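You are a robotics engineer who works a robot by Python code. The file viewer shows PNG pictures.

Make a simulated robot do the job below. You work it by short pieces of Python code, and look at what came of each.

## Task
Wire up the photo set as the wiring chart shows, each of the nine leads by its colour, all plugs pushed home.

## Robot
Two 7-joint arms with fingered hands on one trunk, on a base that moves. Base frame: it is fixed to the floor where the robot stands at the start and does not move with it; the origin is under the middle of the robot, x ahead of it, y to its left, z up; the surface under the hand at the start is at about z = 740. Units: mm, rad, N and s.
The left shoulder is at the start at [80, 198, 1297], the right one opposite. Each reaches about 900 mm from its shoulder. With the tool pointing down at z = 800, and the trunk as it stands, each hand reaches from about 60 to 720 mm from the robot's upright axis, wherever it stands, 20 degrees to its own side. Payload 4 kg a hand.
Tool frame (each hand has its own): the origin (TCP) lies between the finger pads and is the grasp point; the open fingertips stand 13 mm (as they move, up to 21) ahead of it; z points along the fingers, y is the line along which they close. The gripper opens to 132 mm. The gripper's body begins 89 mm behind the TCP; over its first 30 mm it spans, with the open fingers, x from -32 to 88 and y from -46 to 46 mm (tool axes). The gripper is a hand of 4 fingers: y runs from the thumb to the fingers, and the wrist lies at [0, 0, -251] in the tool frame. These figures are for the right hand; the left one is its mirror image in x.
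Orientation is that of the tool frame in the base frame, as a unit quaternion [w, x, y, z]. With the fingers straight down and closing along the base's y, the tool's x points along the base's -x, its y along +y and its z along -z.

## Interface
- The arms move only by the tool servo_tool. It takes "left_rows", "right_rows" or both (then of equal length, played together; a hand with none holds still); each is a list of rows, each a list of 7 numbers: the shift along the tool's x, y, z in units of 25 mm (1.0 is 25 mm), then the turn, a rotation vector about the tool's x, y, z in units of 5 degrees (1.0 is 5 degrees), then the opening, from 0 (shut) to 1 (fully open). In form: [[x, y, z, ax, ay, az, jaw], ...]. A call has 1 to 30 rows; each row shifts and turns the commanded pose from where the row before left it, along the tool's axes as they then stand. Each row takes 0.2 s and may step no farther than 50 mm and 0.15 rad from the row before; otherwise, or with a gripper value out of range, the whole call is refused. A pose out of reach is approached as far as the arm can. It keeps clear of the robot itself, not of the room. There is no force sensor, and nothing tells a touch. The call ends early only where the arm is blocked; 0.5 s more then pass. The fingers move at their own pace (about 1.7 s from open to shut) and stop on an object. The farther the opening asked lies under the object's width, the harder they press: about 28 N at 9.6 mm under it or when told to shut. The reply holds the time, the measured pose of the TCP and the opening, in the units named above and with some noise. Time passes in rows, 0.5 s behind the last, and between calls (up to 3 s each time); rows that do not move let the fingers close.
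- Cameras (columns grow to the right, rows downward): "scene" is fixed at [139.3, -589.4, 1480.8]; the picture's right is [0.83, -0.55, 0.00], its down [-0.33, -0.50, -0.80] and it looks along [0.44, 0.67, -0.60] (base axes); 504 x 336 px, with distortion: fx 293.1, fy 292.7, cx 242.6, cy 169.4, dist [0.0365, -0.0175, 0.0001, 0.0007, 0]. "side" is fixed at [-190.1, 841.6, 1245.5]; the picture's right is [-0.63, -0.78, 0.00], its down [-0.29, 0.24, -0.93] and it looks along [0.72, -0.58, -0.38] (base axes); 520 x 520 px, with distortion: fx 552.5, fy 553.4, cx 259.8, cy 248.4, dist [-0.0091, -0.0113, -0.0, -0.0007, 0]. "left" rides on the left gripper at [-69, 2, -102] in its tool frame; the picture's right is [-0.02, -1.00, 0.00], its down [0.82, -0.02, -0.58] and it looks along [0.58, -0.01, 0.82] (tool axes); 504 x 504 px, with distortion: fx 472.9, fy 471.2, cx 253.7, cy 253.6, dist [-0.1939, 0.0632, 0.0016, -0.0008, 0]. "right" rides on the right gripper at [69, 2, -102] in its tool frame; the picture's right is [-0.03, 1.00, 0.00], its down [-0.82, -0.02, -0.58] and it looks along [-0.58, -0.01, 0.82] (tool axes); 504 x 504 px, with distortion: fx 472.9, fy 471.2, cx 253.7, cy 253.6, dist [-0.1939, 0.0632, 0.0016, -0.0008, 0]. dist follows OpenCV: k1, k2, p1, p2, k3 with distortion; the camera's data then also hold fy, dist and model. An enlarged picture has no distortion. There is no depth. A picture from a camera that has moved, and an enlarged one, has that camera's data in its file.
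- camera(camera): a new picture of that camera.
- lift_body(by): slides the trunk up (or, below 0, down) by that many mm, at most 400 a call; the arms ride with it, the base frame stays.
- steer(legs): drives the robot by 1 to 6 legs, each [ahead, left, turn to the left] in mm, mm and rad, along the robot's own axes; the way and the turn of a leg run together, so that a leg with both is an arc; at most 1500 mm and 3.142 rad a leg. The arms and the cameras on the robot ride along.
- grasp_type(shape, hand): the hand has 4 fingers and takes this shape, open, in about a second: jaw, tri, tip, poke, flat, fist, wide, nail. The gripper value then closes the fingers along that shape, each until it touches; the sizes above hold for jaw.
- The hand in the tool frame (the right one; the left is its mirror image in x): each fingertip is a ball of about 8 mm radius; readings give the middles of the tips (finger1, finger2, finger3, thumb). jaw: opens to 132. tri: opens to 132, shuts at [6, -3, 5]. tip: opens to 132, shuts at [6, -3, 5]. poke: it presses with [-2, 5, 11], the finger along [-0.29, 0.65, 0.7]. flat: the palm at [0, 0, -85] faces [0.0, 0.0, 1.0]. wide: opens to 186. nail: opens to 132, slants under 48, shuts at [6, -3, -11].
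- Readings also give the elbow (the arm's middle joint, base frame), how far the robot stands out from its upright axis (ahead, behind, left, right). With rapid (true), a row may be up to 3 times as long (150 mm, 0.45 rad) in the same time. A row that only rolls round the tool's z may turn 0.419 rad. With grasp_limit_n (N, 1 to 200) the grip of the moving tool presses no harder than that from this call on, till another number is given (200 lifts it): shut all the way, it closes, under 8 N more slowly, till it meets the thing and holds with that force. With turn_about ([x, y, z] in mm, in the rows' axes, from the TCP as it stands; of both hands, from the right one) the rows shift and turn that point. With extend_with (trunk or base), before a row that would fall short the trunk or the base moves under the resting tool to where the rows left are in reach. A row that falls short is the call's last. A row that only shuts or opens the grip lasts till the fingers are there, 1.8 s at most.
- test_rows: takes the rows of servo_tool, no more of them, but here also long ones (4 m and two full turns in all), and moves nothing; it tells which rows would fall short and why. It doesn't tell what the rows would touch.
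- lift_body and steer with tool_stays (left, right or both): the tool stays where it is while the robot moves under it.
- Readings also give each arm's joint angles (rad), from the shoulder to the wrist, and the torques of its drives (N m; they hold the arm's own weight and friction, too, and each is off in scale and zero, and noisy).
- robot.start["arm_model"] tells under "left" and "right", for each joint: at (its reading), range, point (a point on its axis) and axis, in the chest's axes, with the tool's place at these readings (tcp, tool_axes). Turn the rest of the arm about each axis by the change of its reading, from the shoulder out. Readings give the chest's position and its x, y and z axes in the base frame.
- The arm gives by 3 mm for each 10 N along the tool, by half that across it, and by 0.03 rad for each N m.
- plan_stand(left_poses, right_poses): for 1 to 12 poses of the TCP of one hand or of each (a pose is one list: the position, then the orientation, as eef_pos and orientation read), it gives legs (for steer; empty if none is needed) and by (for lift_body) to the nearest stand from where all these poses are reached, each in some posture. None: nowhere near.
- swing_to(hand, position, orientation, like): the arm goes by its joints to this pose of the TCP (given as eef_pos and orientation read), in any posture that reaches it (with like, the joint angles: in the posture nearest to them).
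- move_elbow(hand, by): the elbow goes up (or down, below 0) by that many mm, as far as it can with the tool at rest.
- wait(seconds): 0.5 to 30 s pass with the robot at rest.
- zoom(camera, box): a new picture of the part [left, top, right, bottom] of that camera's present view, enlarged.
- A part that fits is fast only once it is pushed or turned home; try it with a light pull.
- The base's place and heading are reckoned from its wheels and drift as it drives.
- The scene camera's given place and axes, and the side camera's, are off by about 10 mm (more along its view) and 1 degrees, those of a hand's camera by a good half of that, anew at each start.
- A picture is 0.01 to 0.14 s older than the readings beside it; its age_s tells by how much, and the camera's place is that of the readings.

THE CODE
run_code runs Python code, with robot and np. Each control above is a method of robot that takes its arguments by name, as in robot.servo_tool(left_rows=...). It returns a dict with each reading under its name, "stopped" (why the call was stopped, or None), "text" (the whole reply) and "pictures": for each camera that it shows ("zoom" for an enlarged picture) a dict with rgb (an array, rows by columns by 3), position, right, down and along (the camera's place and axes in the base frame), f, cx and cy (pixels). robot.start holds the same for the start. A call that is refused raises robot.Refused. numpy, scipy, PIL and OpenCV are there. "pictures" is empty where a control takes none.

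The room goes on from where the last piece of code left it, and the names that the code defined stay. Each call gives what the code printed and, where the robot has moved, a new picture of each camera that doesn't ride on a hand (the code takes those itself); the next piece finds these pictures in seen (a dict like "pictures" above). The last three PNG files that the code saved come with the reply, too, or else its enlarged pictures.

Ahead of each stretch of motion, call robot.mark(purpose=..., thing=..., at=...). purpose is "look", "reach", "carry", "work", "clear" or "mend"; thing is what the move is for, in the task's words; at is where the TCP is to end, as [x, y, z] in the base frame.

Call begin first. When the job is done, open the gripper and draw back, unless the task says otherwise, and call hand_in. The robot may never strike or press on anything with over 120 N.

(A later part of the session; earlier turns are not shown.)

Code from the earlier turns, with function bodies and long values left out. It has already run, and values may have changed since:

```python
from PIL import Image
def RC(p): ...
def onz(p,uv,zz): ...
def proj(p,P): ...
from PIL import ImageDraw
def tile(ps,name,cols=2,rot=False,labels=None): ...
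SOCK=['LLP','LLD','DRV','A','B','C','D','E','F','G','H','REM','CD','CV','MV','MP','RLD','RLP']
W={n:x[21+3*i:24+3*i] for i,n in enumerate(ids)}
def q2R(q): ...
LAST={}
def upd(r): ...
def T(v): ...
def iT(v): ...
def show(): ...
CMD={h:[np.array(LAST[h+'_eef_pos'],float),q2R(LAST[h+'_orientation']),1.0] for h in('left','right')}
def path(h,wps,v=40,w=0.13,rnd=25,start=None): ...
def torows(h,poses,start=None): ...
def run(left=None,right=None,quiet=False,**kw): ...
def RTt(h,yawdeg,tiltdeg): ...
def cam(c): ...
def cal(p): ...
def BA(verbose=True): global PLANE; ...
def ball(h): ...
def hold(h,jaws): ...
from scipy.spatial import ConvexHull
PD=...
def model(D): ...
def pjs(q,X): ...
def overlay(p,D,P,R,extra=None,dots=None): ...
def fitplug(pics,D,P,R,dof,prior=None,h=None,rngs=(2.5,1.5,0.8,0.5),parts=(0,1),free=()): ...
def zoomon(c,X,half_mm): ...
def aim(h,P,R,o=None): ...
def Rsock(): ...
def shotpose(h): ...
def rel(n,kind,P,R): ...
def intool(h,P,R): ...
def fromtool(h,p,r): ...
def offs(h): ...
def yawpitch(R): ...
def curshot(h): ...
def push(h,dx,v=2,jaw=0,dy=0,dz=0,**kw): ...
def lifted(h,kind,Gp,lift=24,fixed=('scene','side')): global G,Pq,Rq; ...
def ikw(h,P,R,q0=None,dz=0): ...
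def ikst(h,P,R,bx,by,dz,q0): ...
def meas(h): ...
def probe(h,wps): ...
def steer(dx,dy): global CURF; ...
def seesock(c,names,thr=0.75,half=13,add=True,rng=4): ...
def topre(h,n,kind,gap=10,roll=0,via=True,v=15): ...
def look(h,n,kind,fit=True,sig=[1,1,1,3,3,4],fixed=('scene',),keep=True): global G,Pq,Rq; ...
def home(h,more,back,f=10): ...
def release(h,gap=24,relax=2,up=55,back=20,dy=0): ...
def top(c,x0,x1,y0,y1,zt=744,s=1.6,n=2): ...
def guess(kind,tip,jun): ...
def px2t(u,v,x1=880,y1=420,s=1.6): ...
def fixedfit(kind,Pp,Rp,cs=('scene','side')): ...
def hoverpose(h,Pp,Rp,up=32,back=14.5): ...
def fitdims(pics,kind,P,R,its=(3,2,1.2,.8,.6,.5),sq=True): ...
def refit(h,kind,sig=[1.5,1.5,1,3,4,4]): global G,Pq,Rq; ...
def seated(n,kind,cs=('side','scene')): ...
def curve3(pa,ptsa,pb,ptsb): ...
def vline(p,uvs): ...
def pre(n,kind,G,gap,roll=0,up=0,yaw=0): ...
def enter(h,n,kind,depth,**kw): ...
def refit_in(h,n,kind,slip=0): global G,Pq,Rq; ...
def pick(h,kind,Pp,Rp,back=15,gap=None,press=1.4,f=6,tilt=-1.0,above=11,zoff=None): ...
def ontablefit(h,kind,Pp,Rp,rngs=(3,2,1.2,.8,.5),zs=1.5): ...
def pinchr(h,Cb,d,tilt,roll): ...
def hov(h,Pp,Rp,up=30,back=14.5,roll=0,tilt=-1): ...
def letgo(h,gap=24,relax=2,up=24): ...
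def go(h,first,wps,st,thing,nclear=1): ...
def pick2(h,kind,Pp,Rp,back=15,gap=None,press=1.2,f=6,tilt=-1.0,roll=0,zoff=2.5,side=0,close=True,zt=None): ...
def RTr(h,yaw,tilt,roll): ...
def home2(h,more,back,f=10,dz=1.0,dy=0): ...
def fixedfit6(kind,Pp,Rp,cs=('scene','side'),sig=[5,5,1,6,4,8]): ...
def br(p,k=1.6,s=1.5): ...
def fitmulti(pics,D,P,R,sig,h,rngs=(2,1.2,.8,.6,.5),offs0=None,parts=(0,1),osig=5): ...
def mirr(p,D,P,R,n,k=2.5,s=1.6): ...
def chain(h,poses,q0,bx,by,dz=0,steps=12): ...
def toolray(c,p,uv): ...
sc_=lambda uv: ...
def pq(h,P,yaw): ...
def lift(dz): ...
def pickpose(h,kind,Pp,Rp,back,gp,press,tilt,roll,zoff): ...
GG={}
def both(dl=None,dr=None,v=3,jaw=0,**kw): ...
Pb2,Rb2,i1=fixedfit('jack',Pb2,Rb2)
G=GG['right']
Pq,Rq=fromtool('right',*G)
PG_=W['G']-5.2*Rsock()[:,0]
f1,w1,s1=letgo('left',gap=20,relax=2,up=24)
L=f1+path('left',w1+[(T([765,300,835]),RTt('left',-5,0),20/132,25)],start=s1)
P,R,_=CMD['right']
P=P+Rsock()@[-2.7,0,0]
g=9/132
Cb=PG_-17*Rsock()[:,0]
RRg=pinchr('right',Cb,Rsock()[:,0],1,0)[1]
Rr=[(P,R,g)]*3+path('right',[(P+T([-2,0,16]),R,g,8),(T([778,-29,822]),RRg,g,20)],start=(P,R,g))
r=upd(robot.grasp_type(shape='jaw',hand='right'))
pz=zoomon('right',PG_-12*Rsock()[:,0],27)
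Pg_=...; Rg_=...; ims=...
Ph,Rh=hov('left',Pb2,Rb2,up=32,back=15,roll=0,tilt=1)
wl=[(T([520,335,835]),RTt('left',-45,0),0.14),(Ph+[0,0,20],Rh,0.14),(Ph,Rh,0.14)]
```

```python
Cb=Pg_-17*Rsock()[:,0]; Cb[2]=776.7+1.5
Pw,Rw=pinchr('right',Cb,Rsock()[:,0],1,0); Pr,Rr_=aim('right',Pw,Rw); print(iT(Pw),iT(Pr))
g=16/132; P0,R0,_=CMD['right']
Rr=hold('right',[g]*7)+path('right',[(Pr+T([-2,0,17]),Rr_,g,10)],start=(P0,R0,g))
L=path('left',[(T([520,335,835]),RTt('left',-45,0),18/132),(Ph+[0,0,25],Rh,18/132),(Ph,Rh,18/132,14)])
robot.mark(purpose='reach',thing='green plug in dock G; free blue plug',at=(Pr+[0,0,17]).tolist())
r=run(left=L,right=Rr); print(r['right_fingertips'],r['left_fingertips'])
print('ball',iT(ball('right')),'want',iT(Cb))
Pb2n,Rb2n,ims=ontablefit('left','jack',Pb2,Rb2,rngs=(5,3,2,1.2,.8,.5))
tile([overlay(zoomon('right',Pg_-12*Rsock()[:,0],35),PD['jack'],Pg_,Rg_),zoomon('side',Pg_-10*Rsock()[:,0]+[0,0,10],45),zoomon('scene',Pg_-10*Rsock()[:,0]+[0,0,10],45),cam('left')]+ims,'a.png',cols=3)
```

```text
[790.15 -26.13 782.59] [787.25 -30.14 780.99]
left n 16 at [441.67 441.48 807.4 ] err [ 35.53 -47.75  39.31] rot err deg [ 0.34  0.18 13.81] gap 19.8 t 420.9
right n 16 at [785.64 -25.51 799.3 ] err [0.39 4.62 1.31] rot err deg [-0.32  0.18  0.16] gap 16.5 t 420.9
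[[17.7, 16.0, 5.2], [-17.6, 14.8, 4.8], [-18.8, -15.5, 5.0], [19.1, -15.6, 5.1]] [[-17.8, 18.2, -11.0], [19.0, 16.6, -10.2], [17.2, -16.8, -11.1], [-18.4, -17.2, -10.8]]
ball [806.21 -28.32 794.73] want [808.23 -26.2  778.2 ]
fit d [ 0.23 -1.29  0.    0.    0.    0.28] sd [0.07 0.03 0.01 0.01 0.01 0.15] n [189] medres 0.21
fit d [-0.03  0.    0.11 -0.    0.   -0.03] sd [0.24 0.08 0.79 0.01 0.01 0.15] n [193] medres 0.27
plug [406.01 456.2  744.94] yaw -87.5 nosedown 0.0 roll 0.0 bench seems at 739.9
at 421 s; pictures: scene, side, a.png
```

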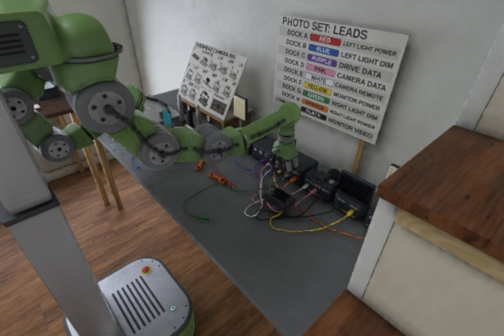

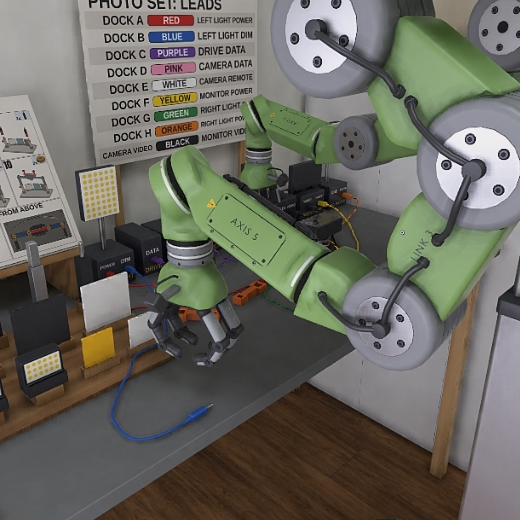

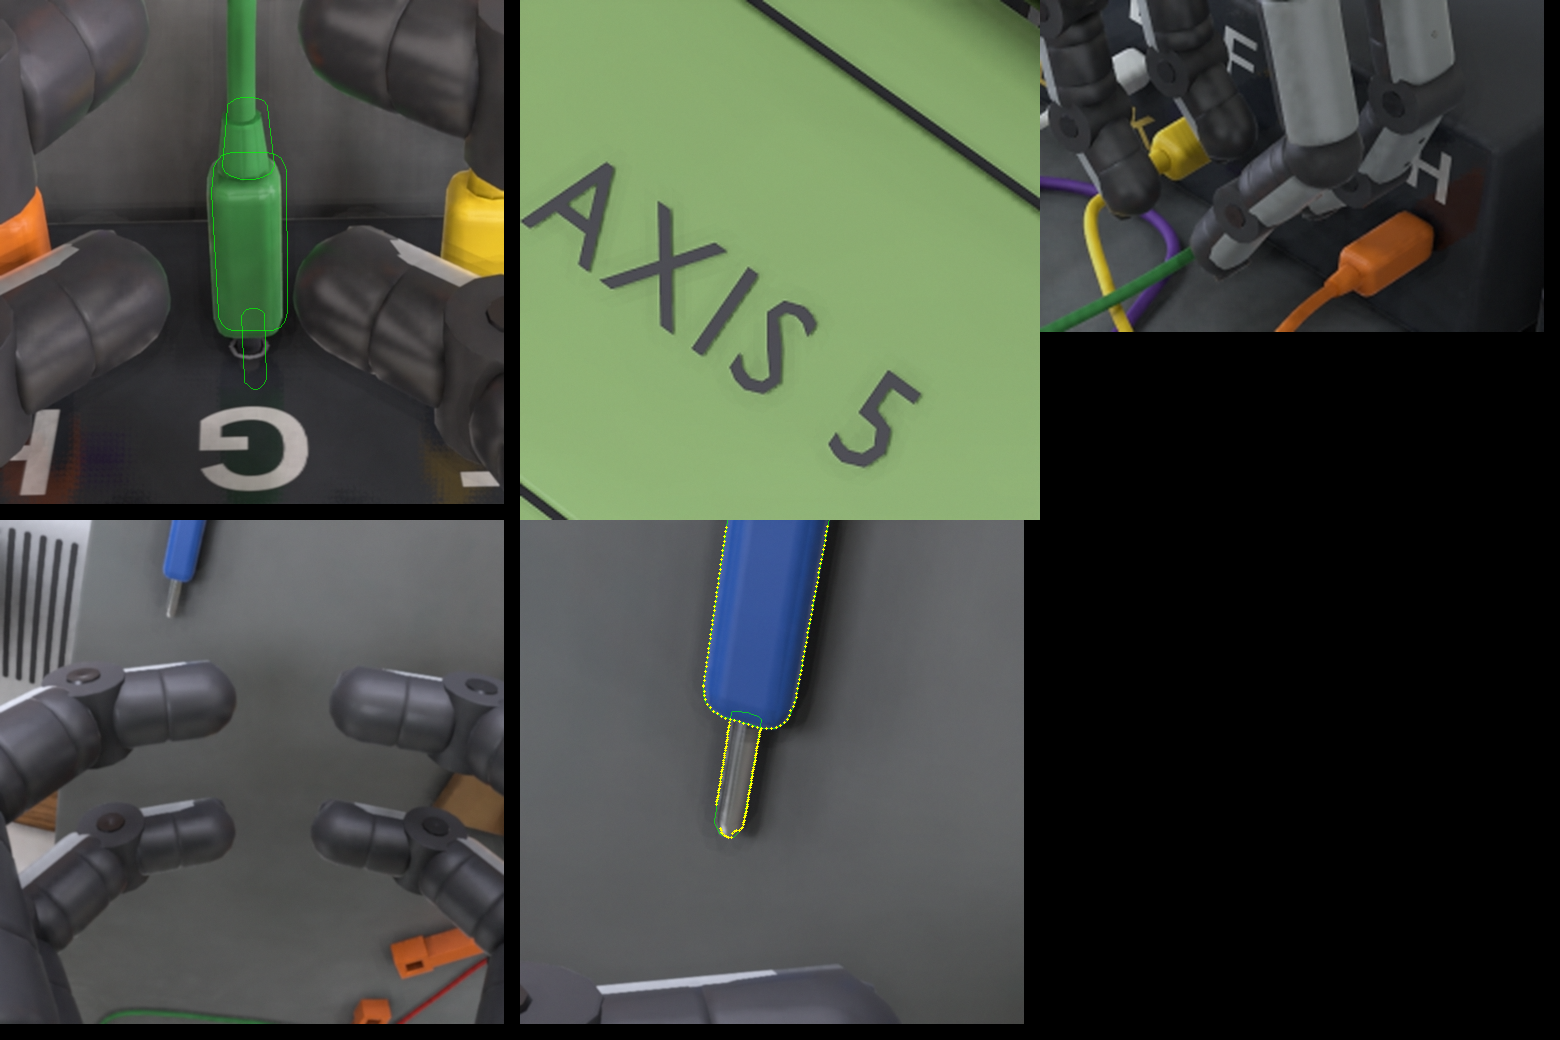

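```python
print(r['text']); show()
for i,p in enumerate(L): print(i,iT(p[0]).round(0),end='; ')
```

```text
t: 420.9
left_eef_pos: [391.4, 486.6, 807.4]
left_orientation: [0.004, 0.829, -0.559, 0.004]
left_finger_gap: 19.8
left_shape: nail
left_fingertips: [[-17.8, 18.2, -11.0], [19.0, 16.6, -10.2], [17.2, -16.8, -11.1], [-18.4, -17.2, -10.8]]
left_joint angles: [0.103, -0.976, 1.14, 1.763, 0.988, -2.489, -1.993]
left_joint torques: [-0.43, 1.39, 12.9, 8.15, -0.02, 0.07, 0.21]
left_elbow: [97.5, 424.1, 987.0]
left hand out of reach, approached as far as the arm can: row 12 (row 12: the arm would meet the robot's body; short by 21.0 mm and 0.07 rad)
right_eef_pos: [783.8, 59.5, 799.3]
right_orientation: [0.009, -0.053, 0.999, 0.001]
right_finger_gap: 16.5
right_shape: jaw
right_fingertips: [[17.7, 16.0, 5.2], [-17.6, 14.8, 4.8], [-18.8, -15.5, 5.0], [19.1, -15.6, 5.1]]
right_joint angles: [0.098, 0.564, 0.476, 0.67, 2.436, 2.084, 0.775]
right_joint torques: [-0.18, 18.79, 12.69, 6.55, -0.04, 0.0, -0.02]
right_elbow: [471.9, 53.0, 1046.5]
left joints allow a turn about the tool's z of: [1.222, -1.222]
right joints allow a turn about the tool's z of: [2.269, -3.84]
trunk travel left (down, up): [-653.0, 187.0]
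robot x, y, heading: [114.3, 234.9, 0.114]
stands out: [700.0, 275.0, 312.0, 313.0]
chest position: [117.0, 235.8, 1242.2]
chest axes: [[0.9934, 0.115, -0.002], [-0.115, 0.9934, 0.0002], [0.002, 0.0001, 1.0]]
left [441.67 441.48 807.4 ] x [ 0.27 -0.96  0.01] z [ 0.   -0.01 -1.  ] gap 19.8 q [ 0.1  -0.98  1.14  1.76  0.99 -2.49 -1.99]
right [785.64 -25.51 799.3 ] x [-1.    0.   -0.02] z [ 0.02  0.   -1.  ] gap 16.5 q [0.1  0.56 0.48 0.67 2.44 2.08 0.78]
t 420.9 stopped None base [114.3, 234.9, 0.114] chest [117.0, 235.8, 1242.2]
0 [753. 302. 835.]; 1 [721. 306. 835.]; 2 [683. 312. 835.]; 3 [645. 317. 835.]; 4 [607. 323. 835.]; 5 [569. 328. 835.]; 6 [533. 336. 834.]; 7 [507. 354. 830.]; 8 [488. 379. 823.]; 9 [469. 405. 816.]; 10 [450. 430. 809.]; 11 [431. 456. 802.]; 12 [414. 479. 795.]; 13 [406. 489. 784.]; 14 [406. 489. 772.]; 15 [406. 489. 768.];
at 421 s; pictures: none, as the robot has not moved
```

```python
print(robot.test_rows(left_rows=[[0,0,0,0,0,0,.14]])['text'][:400])
Pm=np.array(LAST['left_eef_pos']); Rm=q2R(LAST['left_orientation']); CMD['left']=[Pm,Rm,18/132]
Pb2,Rb2=Pb2n,Rb2n
Ph,Rh=hov('left',Pb2,Rb2,up=32,back=15,roll=0,tilt=1)
L=path('left',[(Ph+[0,0,15],Rh,18/132,20),(Ph+[0,0,-30],Rh,18/132,14)])
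print(robot.test_rows(left_rows=torows('left',L))['text'][:700])
pz=zoomon('right',Pg_-12*Rsock()[:,0],27)
Pg2_,Rg2_,ims=fitplug([pz],PD['jack'],Pg_,Rg_,[2,2,.3,.5,.5,1],h='right',parts=(0,)); rel('G','jack',Pg2_,Rg2_)
tile(ims,'a.png')
```

```text
every row is in reach
left fingertips at the last pose, as now bent (base frame): [[368.0, 497.0, 819.0], [382.0, 464.0, 819.0], [414.0, 477.0, 819.0], [401.0, 510.0, 819.0]]
every row is in reach
left fingertips at the last pose, as now bent (base frame): [[329.0, 545.0, 749.0], [335.0, 510.0, 750.0], [369.0, 515.0, 750.0], [365.0, 551.0, 749.0]]
fit d [ 1.03 -0.73  0.08  0.01 -0.06  0.19] sd [0.27 0.08 0.28 0.46 0.49 0.29] n [101] medres 0.13
tip rel G [10.24 -0.93  0.14] face rel [-3.76 -1.03  0.07] yaw 0.4 nosedown -0.3 roll 1.6
at 421 s; pictures: scene, side, a.png
```

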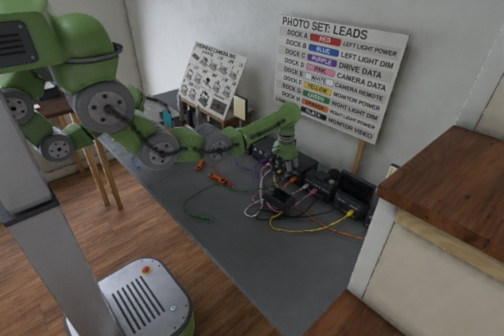

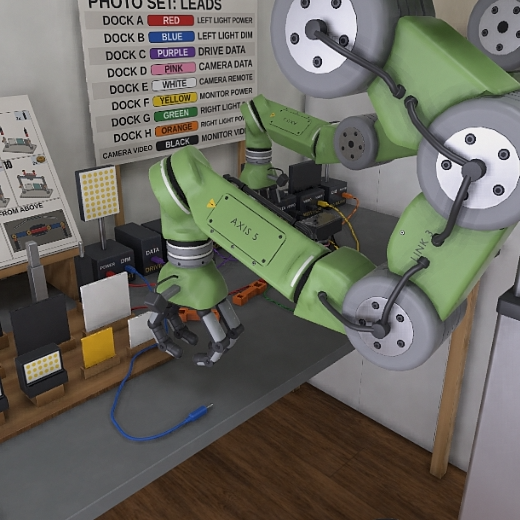

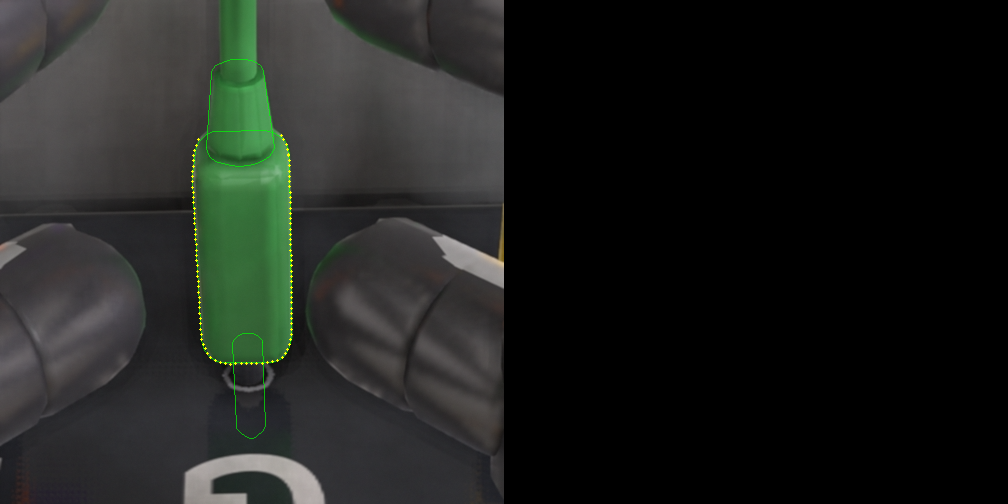

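```python
p=cam('right'); Image.fromarray(br(p,2,2)).save('a.png')
q=cal(p); Pt,Rt=shotpose('right')
def ontool(uv,xt):
    X=onz(q,uv,700); d=Rt.T@(X-q['position']); o=Rt.T@(q['position']-Pt); return o+d*(xt-o[0])/d[0]
for X in([-18,16,4.7],[-18,-16,4.7],[18,16,4.7],[18,-16,4.7]): print(X,proj(q,Pt+Rt@np.array(X))*2)
```

```text
[-18, 16, 4.7] [594.38 559.59]
[-18, -16, 4.7] [390.7  563.44]
[18, 16, 4.7] [602.3  351.27]
[18, -16, 4.7] [367.14 356.46]
at 421 s; pictures: a.png
```

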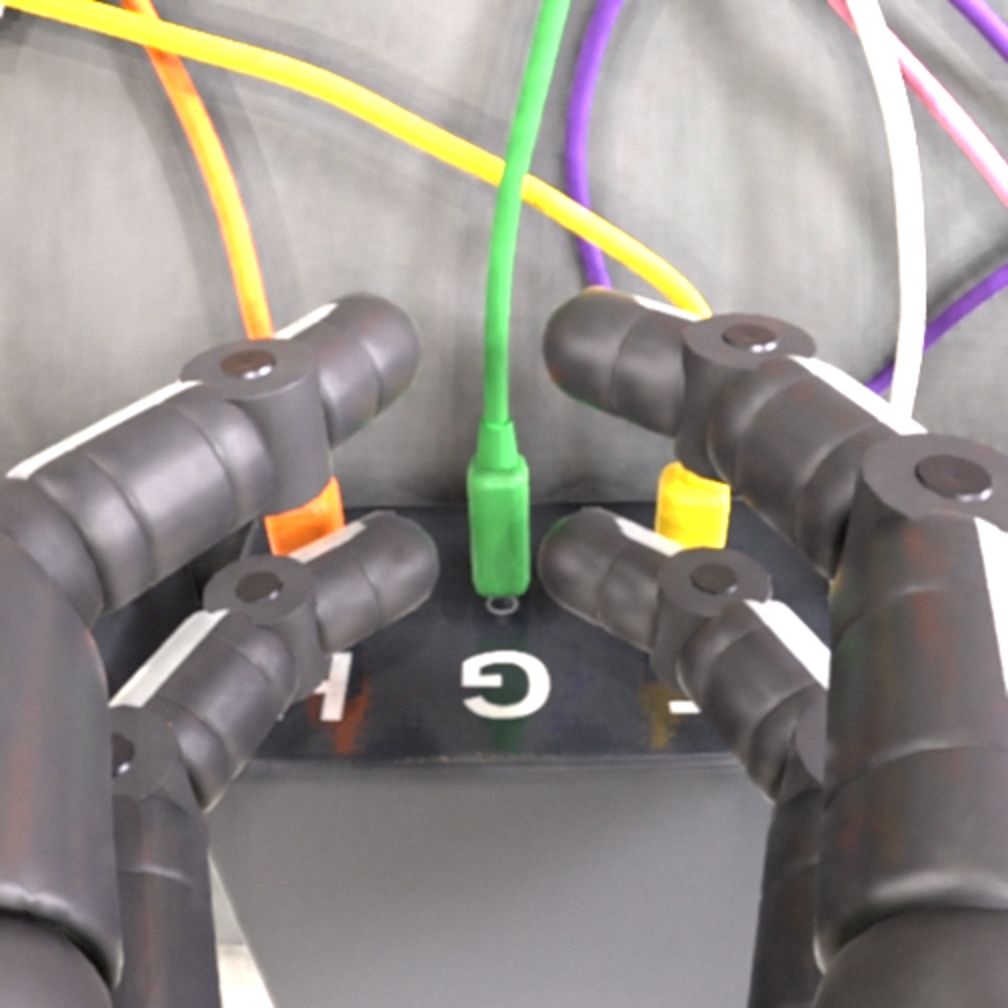

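```python
for uv,xt in(((258,583),-9),((715,575),-9),((245,361),27),((750,335),27)): print(ontool(np.array(uv)/2,xt))
```

```text
[ -9.   -32.46 -10.69]
[ -9.    31.33 -10.79]
[ 27.   -27.1  -14.16]
[27.   32.07 -9.94]
at 421 s; pictures: none, as the robot has not moved
```

```python
Cb=Pg2_-18*Rsock()[:,0]; Cb[2]=779.0
Pw,Rw=pinchr('right',Cb,Rsock()[:,0],1,0); Pr,Rr_=aim('right',Pw,Rw); Pr[2]=Pw[2]-0.6; print(iT(Pw),iT(Pr),iT(CMD['right'][0]))
g=12.9/132; P0,R0,_=CMD['right']
Rr=path('right',[(Pr+[0,0,9],Rr_,g,5),(Pr,Rr_,g,4)],start=(P0,R0,g))
L=path('left',[(Ph+[0,0,15],Rh,18/132,20),(Ph,Rh,18/132,12)])
robot.mark(purpose='reach',thing='green plug in dock G; free blue plug',at=Pr.tolist())
r=run(left=L,right=Rr,grasp_limit_n=9); print(r['right_fingertips'],r['right_joint torques']); print(r['text'].count('out of reach'))
a=zoomon('right',Pg_-12*Rsock()[:,0],35)
print('ball',iT(ball('right')),'want',iT(Cb))
Pb2n,Rb2n,ims=ontablefit('left','jack',Pb2,Rb2,rngs=(3,2,1.2,.8,.5))
tile([overlay(a,PD['jack'],Pg2_,Rg2_),zoomon('side',Pg_-10*Rsock()[:,0]+[0,0,10],45),zoomon('scene',Pg_-10*Rsock()[:,0]+[0,0,10],45),cam('left')]+ims,'a.png',cols=3)
```

```text
[790.19 -26.86 783.39] [787.5  -29.04 782.79] [785.25 -30.14 797.99]
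STOPPED stopped in row 2 (left hand): the arm was blocked (arm near the robot's body); the commanded pose is now the measured one t: 422.2
left_eef_pos: [390.3, 487.5, 806.3]
left_orientation: [0.004, 0.828, -0.561, 0.004]
left_finger_gap: 19.8
left_shape: nail
left_fingertips: [[-17.8, 18.2, -11.0], [19.0, 16.6, -10.2], [17.2, -16.8, -11.1], [-18.4, -17.2, -10.8]]
left_joint angles: [0.108, -0.944, 1.098, 1.796, 1.028, -2.541, -1.963]
left_joint torques: [-0.01, 0.84, 12.29, 8.93, 0.04, 0.1, 0.12]
left_elbow: [97.7, 425.0, 981.1]
right_eef_pos: [783.3, 59.1, 799.3]
right_orientation: [0.009, -0.053, 0.999, 0.001]
right_finger_gap: 11.5
right_shape: jaw
right_fingertips: [[18.1, 7.8, 2.0], [-18.0, 6.4, 2.2], [-17.6, -6.7
left n 7 at [440.67 442.49 806.3 ] err [ 35.95 -46.48  38.21] rot err deg [ 0.34  0.18 13.31] gap 19.8 t 422.2
right n 7 at [785.1  -25.86 799.3 ] err [-2.4   3.18 16.51] rot err deg [-0.27  0.15  0.34] gap 11.5 t 422.2
[[18.1, 7.8, 2.0], [-18.0, 6.4, 2.2], [-17.6, -6.7, 3.7], [19.8, -8.4, 3.6]] [0.17, 18.66, 12.65, 6.31, -0.02, 0.06, 0.02]
0
ball [805.24 -28.47 796.67] want [808.26 -26.93 779.  ]
fit d [-0.01 -0.17 -0.   -0.    0.    0.07] sd [0.08 0.03 0.01 0.01 0.01 0.14] n [198] medres 0.19
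fit d [ 0.08 -0.03 -0.3  -0.    0.   -0.03] sd [0.24 0.07 0.78 0.01 0.01 0.14] n [199] medres 0.24
plug [405.81 456.12 744.53] yaw -87.5 nosedown 0.0 roll -0.0 bench seems at 739.5
at 422 s; pictures: scene, side, a.png
```

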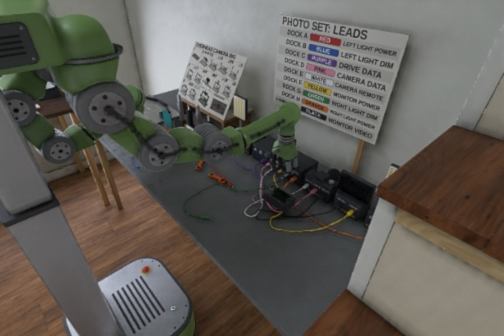

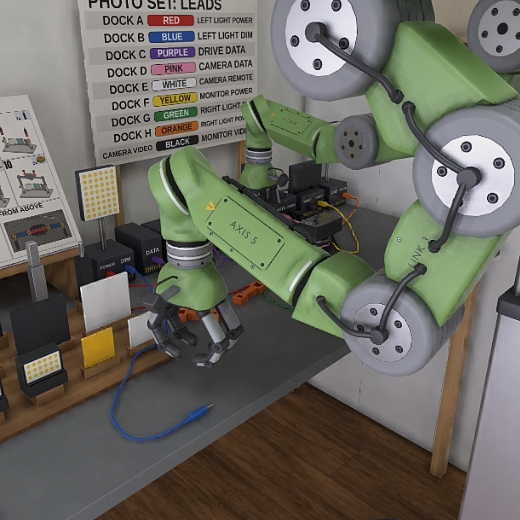

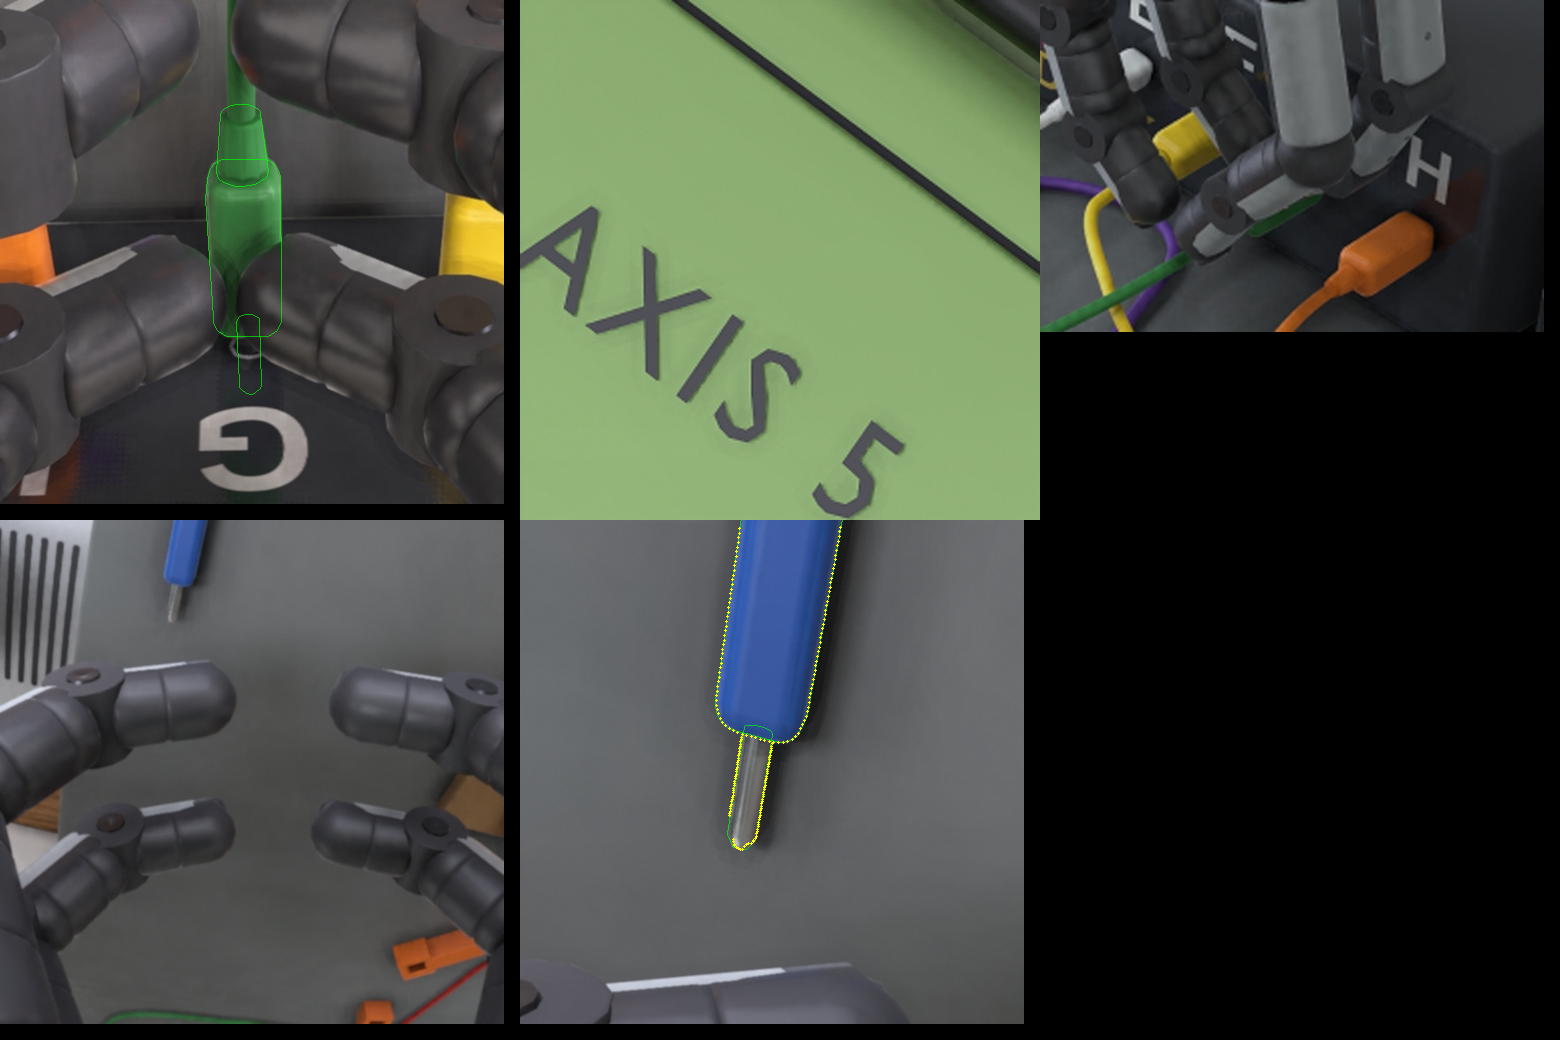

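```python
print(r['text'][600:])
rc=robot.camera(camera='right'); print(rc['text'])
print(robot.test_rows(right_rows=[[0,0,0,0,0,0,.12]])['text'][:400])
```

```text
, 3.7], [19.8, -8.4, 3.6]]
right_joint angles: [0.098, 0.552, 0.515, 0.641, 2.44, 2.079, 0.777]
right_joint torques: [0.17, 18.66, 12.65, 6.31, -0.02, 0.06, 0.02]
right_elbow: [470.9, 53.9, 1047.5]
left joints allow a turn about the tool's z of: [1.222, 0.0]
right joints allow a turn about the tool's z of: [2.269, -3.84]
trunk travel left (down, up): [-649.0, 191.0]
robot x, y, heading: [114.3, 234.9, 0.114]
stands out: [700.0, 275.0, 313.0, 313.0]
chest position: [116.3, 235.7, 1239.2]
chest axes: [[0.9934, 0.115, -0.002], [-0.115, 0.9934, 0.0002], [0.002, 0.0, 1.0]]
stopped in row 2 (left hand): the arm was blocked (arm near the robot's body); the commanded pose is now the measured one
taken
every row is in reach
right fingertips at the last pose, as now bent (base frame): [[765.0, 65.0, 797.0], [801.0, 68.0, 797.0], [803.0, 54.0, 797.0], [766.0, 49.0, 796.0]]
at 422 s; pictures: scene, side
```

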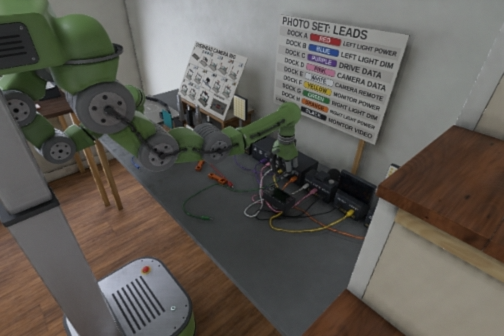

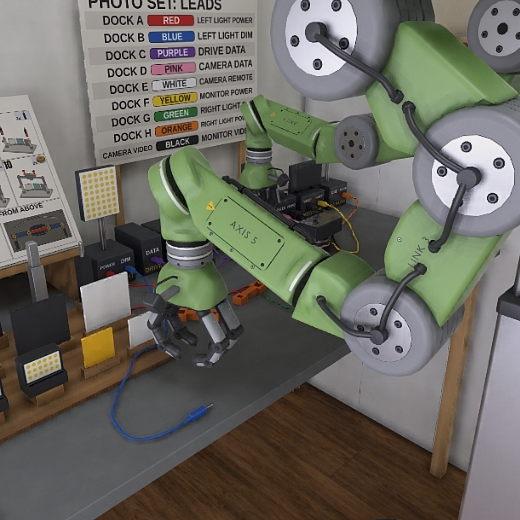

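```python
robot.mark(purpose='mend',thing='left elbow away from the trunk, for the free blue plug',at=LAST['left_eef_pos'])
r=upd(robot.move_elbow(hand='left',by=90)); print(r['text'])
for h in CMD: CMD[h]=[np.array(LAST[h+'_eef_pos']),q2R(LAST[h+'_orientation']),CMD[h][2]]
Pb2,Rb2=Pb2n,Rb2n
Ph,Rh=hov('left',Pb2,Rb2,up=32,back=15,roll=0,tilt=1)
L=path('left',[(Ph+[0,0,15],Rh,18/132,20),(Ph+[0,0,-30],Rh,18/132,14)])
print(robot.test_rows(left_rows=torows('left',L))['text'][:700])
```

```text
t: 422.8
left_eef_pos: [390.2, 487.4, 806.3]
left_orientation: [0.004, 0.828, -0.561, 0.004]
left_finger_gap: 19.8
left_shape: nail
left_fingertips: [[-17.8, 18.2, -11.0], [19.0, 16.6, -10.2], [17.2, -16.8, -11.1], [-18.4, -17.2, -10.8]]
left_joint angles: [0.108, -0.944, 1.096, 1.796, 1.028, -2.539, -1.963]
left_joint torques: [-0.18, 1.12, 12.79, 8.52, 0.01, 0.04, 0.18]
left_elbow: [97.4, 424.6, 978.9]
left hand out of reach, approached as far as the arm can: row 1
right_eef_pos: [783.3, 59.1, 799.4]
right_orientation: [0.009, -0.053, 0.999, 0.001]
right_finger_gap: 12.0
right_shape: jaw
right_fingertips: [[18.3, 14.6, 4.7], [-18.2, 14.7, 5.3], [-17.8, -14.2, 5.0], [19.5, -14.8, 4.6]]
right_joint angles: [0.098, 0.552, 0.515, 0.641, 2.44, 2.079, 0.777]
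right_joint torques: [-0.11, 18.7, 12.6, 6.49, -0.05, 0.03, 0.0]
right_elbow: [470.9, 53.9, 1047.5]
trunk travel left (down, up): [-649.0, 191.0]
robot x, y, heading: [114.3, 234.9, 0.114]
stands out: [700.0, 275.0, 314.0, 313.0]
chest position: [116.3, 235.7, 1239.2]
chest axes: [[0.9934, 0.115, -0.002], [-0.115, 0.9934, 0.0002], [0.002, 0.0001, 1.0]]
left hand would fall short: row 1, 2, 3, 4, 5 (row 1: the arm would meet the robot's body; short by 7.0 mm and 0.017 rad; another posture of the arm reaches the last pose; with extend_with the robot looks for a place from which the rows are in reach)
left fingertips at the last pose, as now bent (base frame): [[329.0, 545.0, 750.0], [335.0, 510.0, 750.0], [369.0, 515.0, 750.0], [365.0, 550.0, 750.0]]
at 423 s; pictures: scene, side
```

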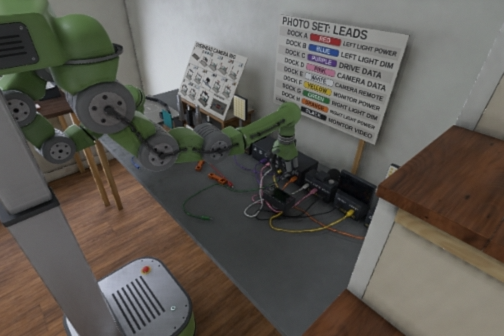

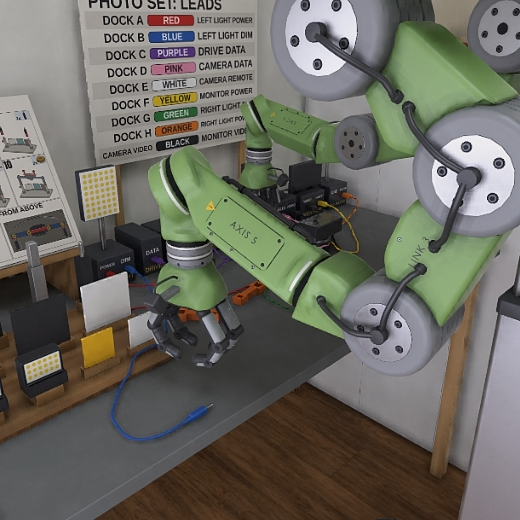

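```python
pz=zoomon('right',Pg_-12*Rsock()[:,0],27)
Pg2_,Rg2_,ims=fitplug([pz],PD['jack'],Pg2_,Rg2_,[2,2,.3,.5,.5,1],h='right',parts=(0,)); rel('G','jack',Pg2_,Rg2_)
o=offs('right'); print(o[0])
Cb=Pg2_-18*Rsock()[:,0]; Cb[2]=779.0
Pw,Rw=pinchr('right',Cb,Rsock()[:,0],1,0); Pr,Rr_=aim('right',Pw,Rw); Pr[2]+=1.0; print(iT(Pw),iT(Pr),iT(CMD['right'][0]))
g=CMD['right'][2]
robot.mark(purpose='reach',thing='green plug in dock G',at=Pr.tolist())
r=run(right=path('right',[(Pr+[0,0,9],Rr_,g,5),(Pr,Rr_,g,4)])); print(r['right_fingertips'],r['right_joint torques'])
a=zoomon('right',Pg_-12*Rsock()[:,0],35)
print('ball',iT(ball('right')),'want',iT(Cb))
tile([overlay(a,PD['jack'],Pg2_,Rg2_),cam('right'),zoomon('scene',Pg_-10*Rsock()[:,0]+[0,0,10],45)],'a.png',cols=3)
```

```text
fit d [-0.03 -0.03  0.05 -0.04 -0.06 -0.05] sd [0.27 0.09 0.28 0.46 0.49 0.32] n [94] medres 0.2
tip rel G [10.2  -0.97  0.2 ] face rel [-3.8  -1.06  0.12] yaw 0.4 nosedown -0.3 roll 1.6
[ 2.54 -2.19  0.  ]
[790.15 -26.89 783.39] [787.86 -24.44 784.39] [785.1  -25.86 799.4 ]
right n 6 at [788.21 -24.08 785.7 ] err [0.35 0.36 1.31] rot err deg [ 0.06 -0.04  0.18] gap 12.5 t 424.3
[[18.3, 14.6, 4.7], [-18.2, 14.7, 5.3], [-17.8, -14.2, 5.0], [19.2, -15.3, 5.3]] [0.32, 18.96, 12.21, 6.74, 0.0, -0.08, 0.04]
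ball [808.59 -26.29 780.88] want [808.23 -26.96 779.  ]
at 424 s; pictures: scene, side, a.png
```

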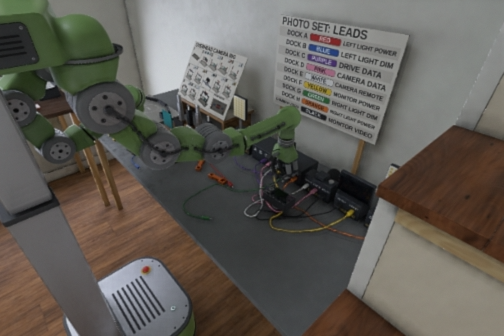

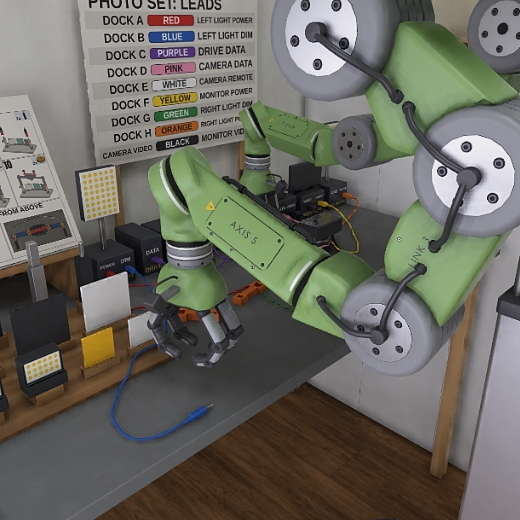

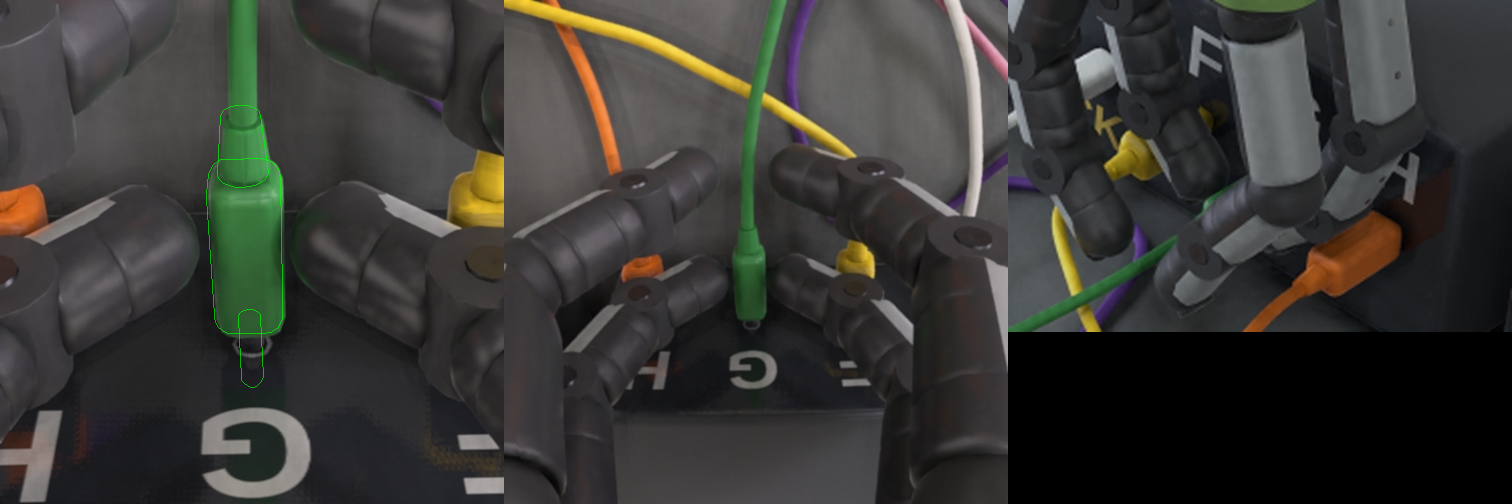

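```python
def balls(h,c,half=30,k=2.2,s=2.5,X=None):
    Pt,Rt=shotpose(h); ft=np.array(LAST[h+'_fingertips']); C=Pt+ft@Rt.T
    p=zoomon(c,C.mean(0) if X is None else X,half); q=cal(p); im=Image.fromarray(br(p,k,s)); Dr=ImageDraw.Draw(im,'RGBA')
    for X_ in C:
        u,v=(pjs(q,np.array([X_]))[0]+.5)*s-.5; rr=8*q['f']/((X_-q['position'])@RC(q)[2])*s
        Dr.ellipse([u-rr,v-rr,u+rr,v+rr],outline=(255,0,0,200))
    for part in model(PD['jack'])[:1]:
        uv=(pjs(q,Pg_+part@Rg_.T)+.5)*s-.5; hh=ConvexHull(uv).vertices; Dr.line([tuple(u) for u in uv[np.r_[hh,hh[0]]]],fill=(0,255,0,200))
    return np.array(im)
Image.fromarray(balls('right','scene',32)).save('a.png')
```

```text
at 424 s; pictures: a.png
```

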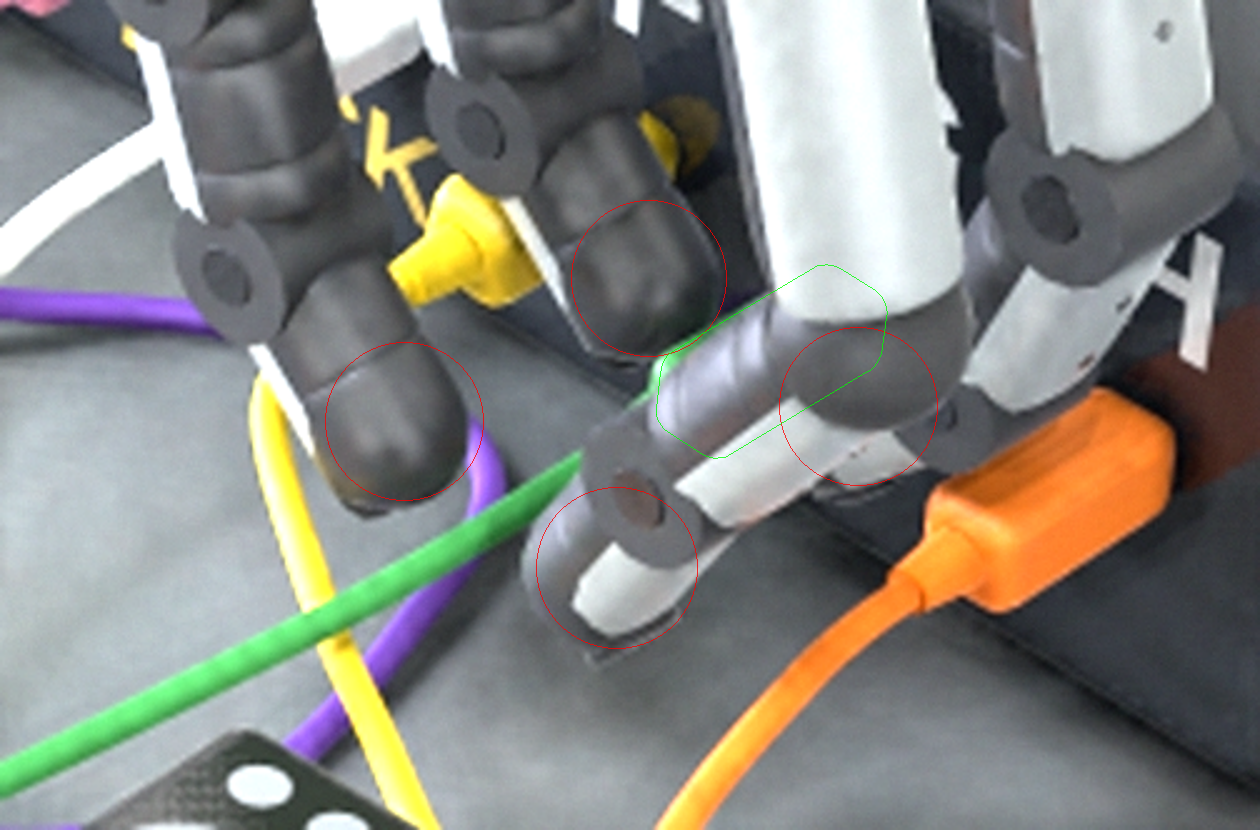

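```python
P,R,g=CMD['right']; P2=P+[0,0,-2.4]
r=run(right=[(P2,R,g),(P2,R,g)]+[(P2,R,0)]*3,grasp_limit_n=9); print(r['right_fingertips'],r['right_joint torques'])
print('ball',iT(ball('right')))
pz=zoomon('right',Pg_-12*Rsock()[:,0],27)
Pq,Rq,ims=fitplug([pz],PD['jack'],Pg2_,Rg2_,[2,2,.3,2,1,1],h='right',parts=(0,)); rel('G','jack',Pq,Rq); G=intool('right',Pq,Rq); GG['right']=G
tile(ims+[cam('right'),balls('right','scene',32,s=1)],'a.png',cols=3)
```

```text
right n 5 at [788.66 -23.63 782.8 ] err [0.8  0.81 0.81] rot err deg [ 0.06 -0.04  0.18] gap 0.0 t 426.4
[[17.5, 7.3, 6.4], [-18.6, 11.1, 4.7], [-17.8, -9.4, 5.8], [18.5, -4.7, 6.3]] [0.11, 18.56, 12.77, 6.67, -0.03, -0.05, -0.01]
ball [809.24 -25.23 777.88]
fit d [ 0.57  0.88  0.08  0.2  -0.32 -0.41] sd [0.32 0.09 0.29 1.48 0.95 0.45] n [50] medres 0.19
tip rel G [10.77 -0.19  0.38] face rel [-3.23 -0.18  0.22] yaw -0.0 nosedown -0.6 roll 1.8
at 426 s; pictures: scene, side, a.png
```

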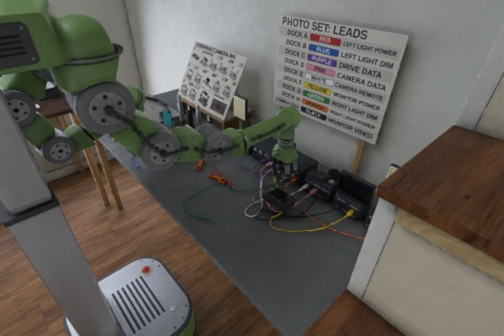

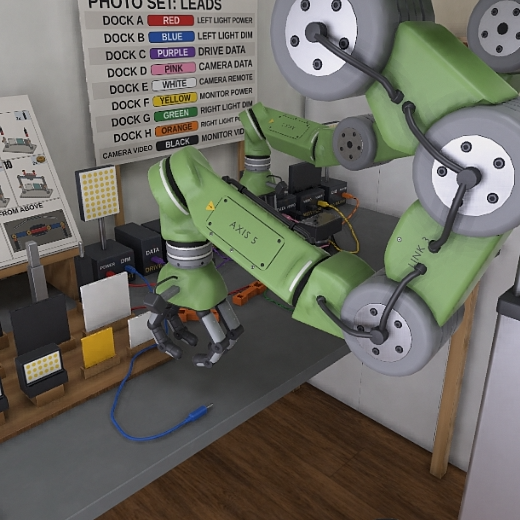

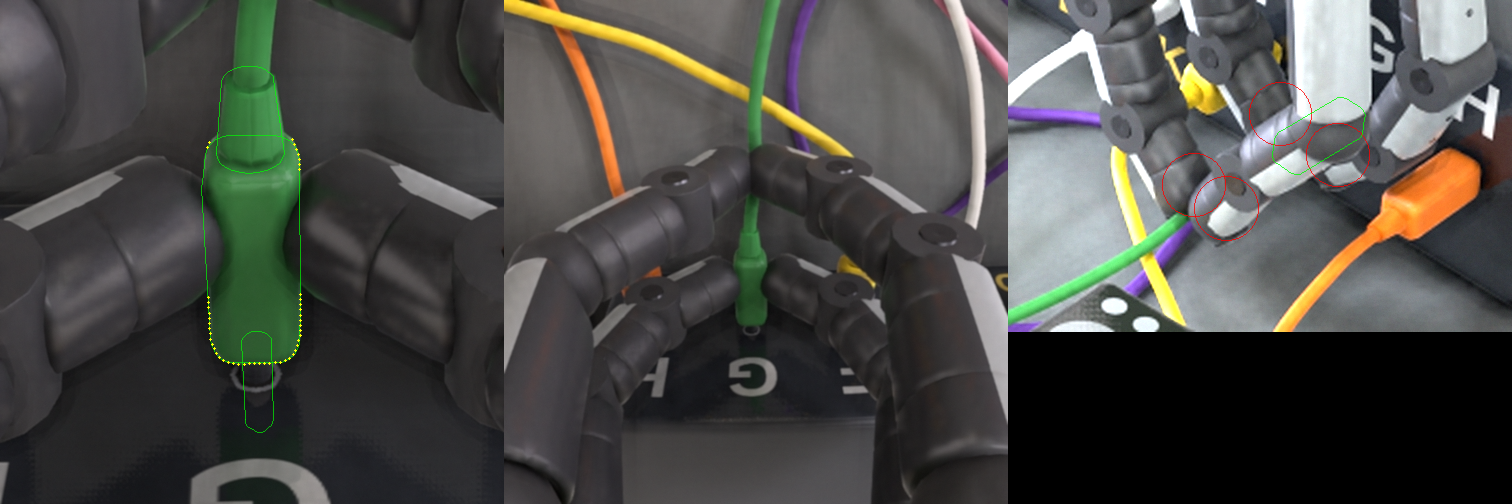

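```python
robot.mark(purpose='work',thing='green plug into dock G',at=(CMD['right'][0]+5*Rsock()[:,0]).tolist())
ims=home2('right',10.5,8.5,f=9,dz=0.5)
tile([br(i,2,1.3) for i in ims]+[br(seated('G','jack',('scene',))[0],2,1.3)],'a.png',cols=3)
```

```text
right n 6 at [795.6  -22.77 781.9 ] err [-2.77  1.71 -0.59] rot err deg [0.19 0.19 0.07] gap 0.0 t 428.1
[[17.7, 6.1, 6.0], [-19.0, 6.0, 4.2], [-18.4, -8.2, 4.0], [19.1, -4.2, 6.5]] tq [-0.19, 23.43, 14.98, 8.23, 0.28, -1.37, -0.06]
right n 5 at [794.26 -23.03 782.4 ] err [4.4  1.42 0.41] rot err deg [ 0.05 -0.15  0.3 ] gap 0.0 t 429.4
[[17.7, 6.1, 6.0], [-19.0, 6.0, 4.2], [-18.4, -8.2, 4.0], [19.1, -4.2, 6.5]] tq [0.86, 16.5, 11.85, 5.41, -0.37, 1.18, 0.01]
at 429 s; pictures: scene, side, a.png
```

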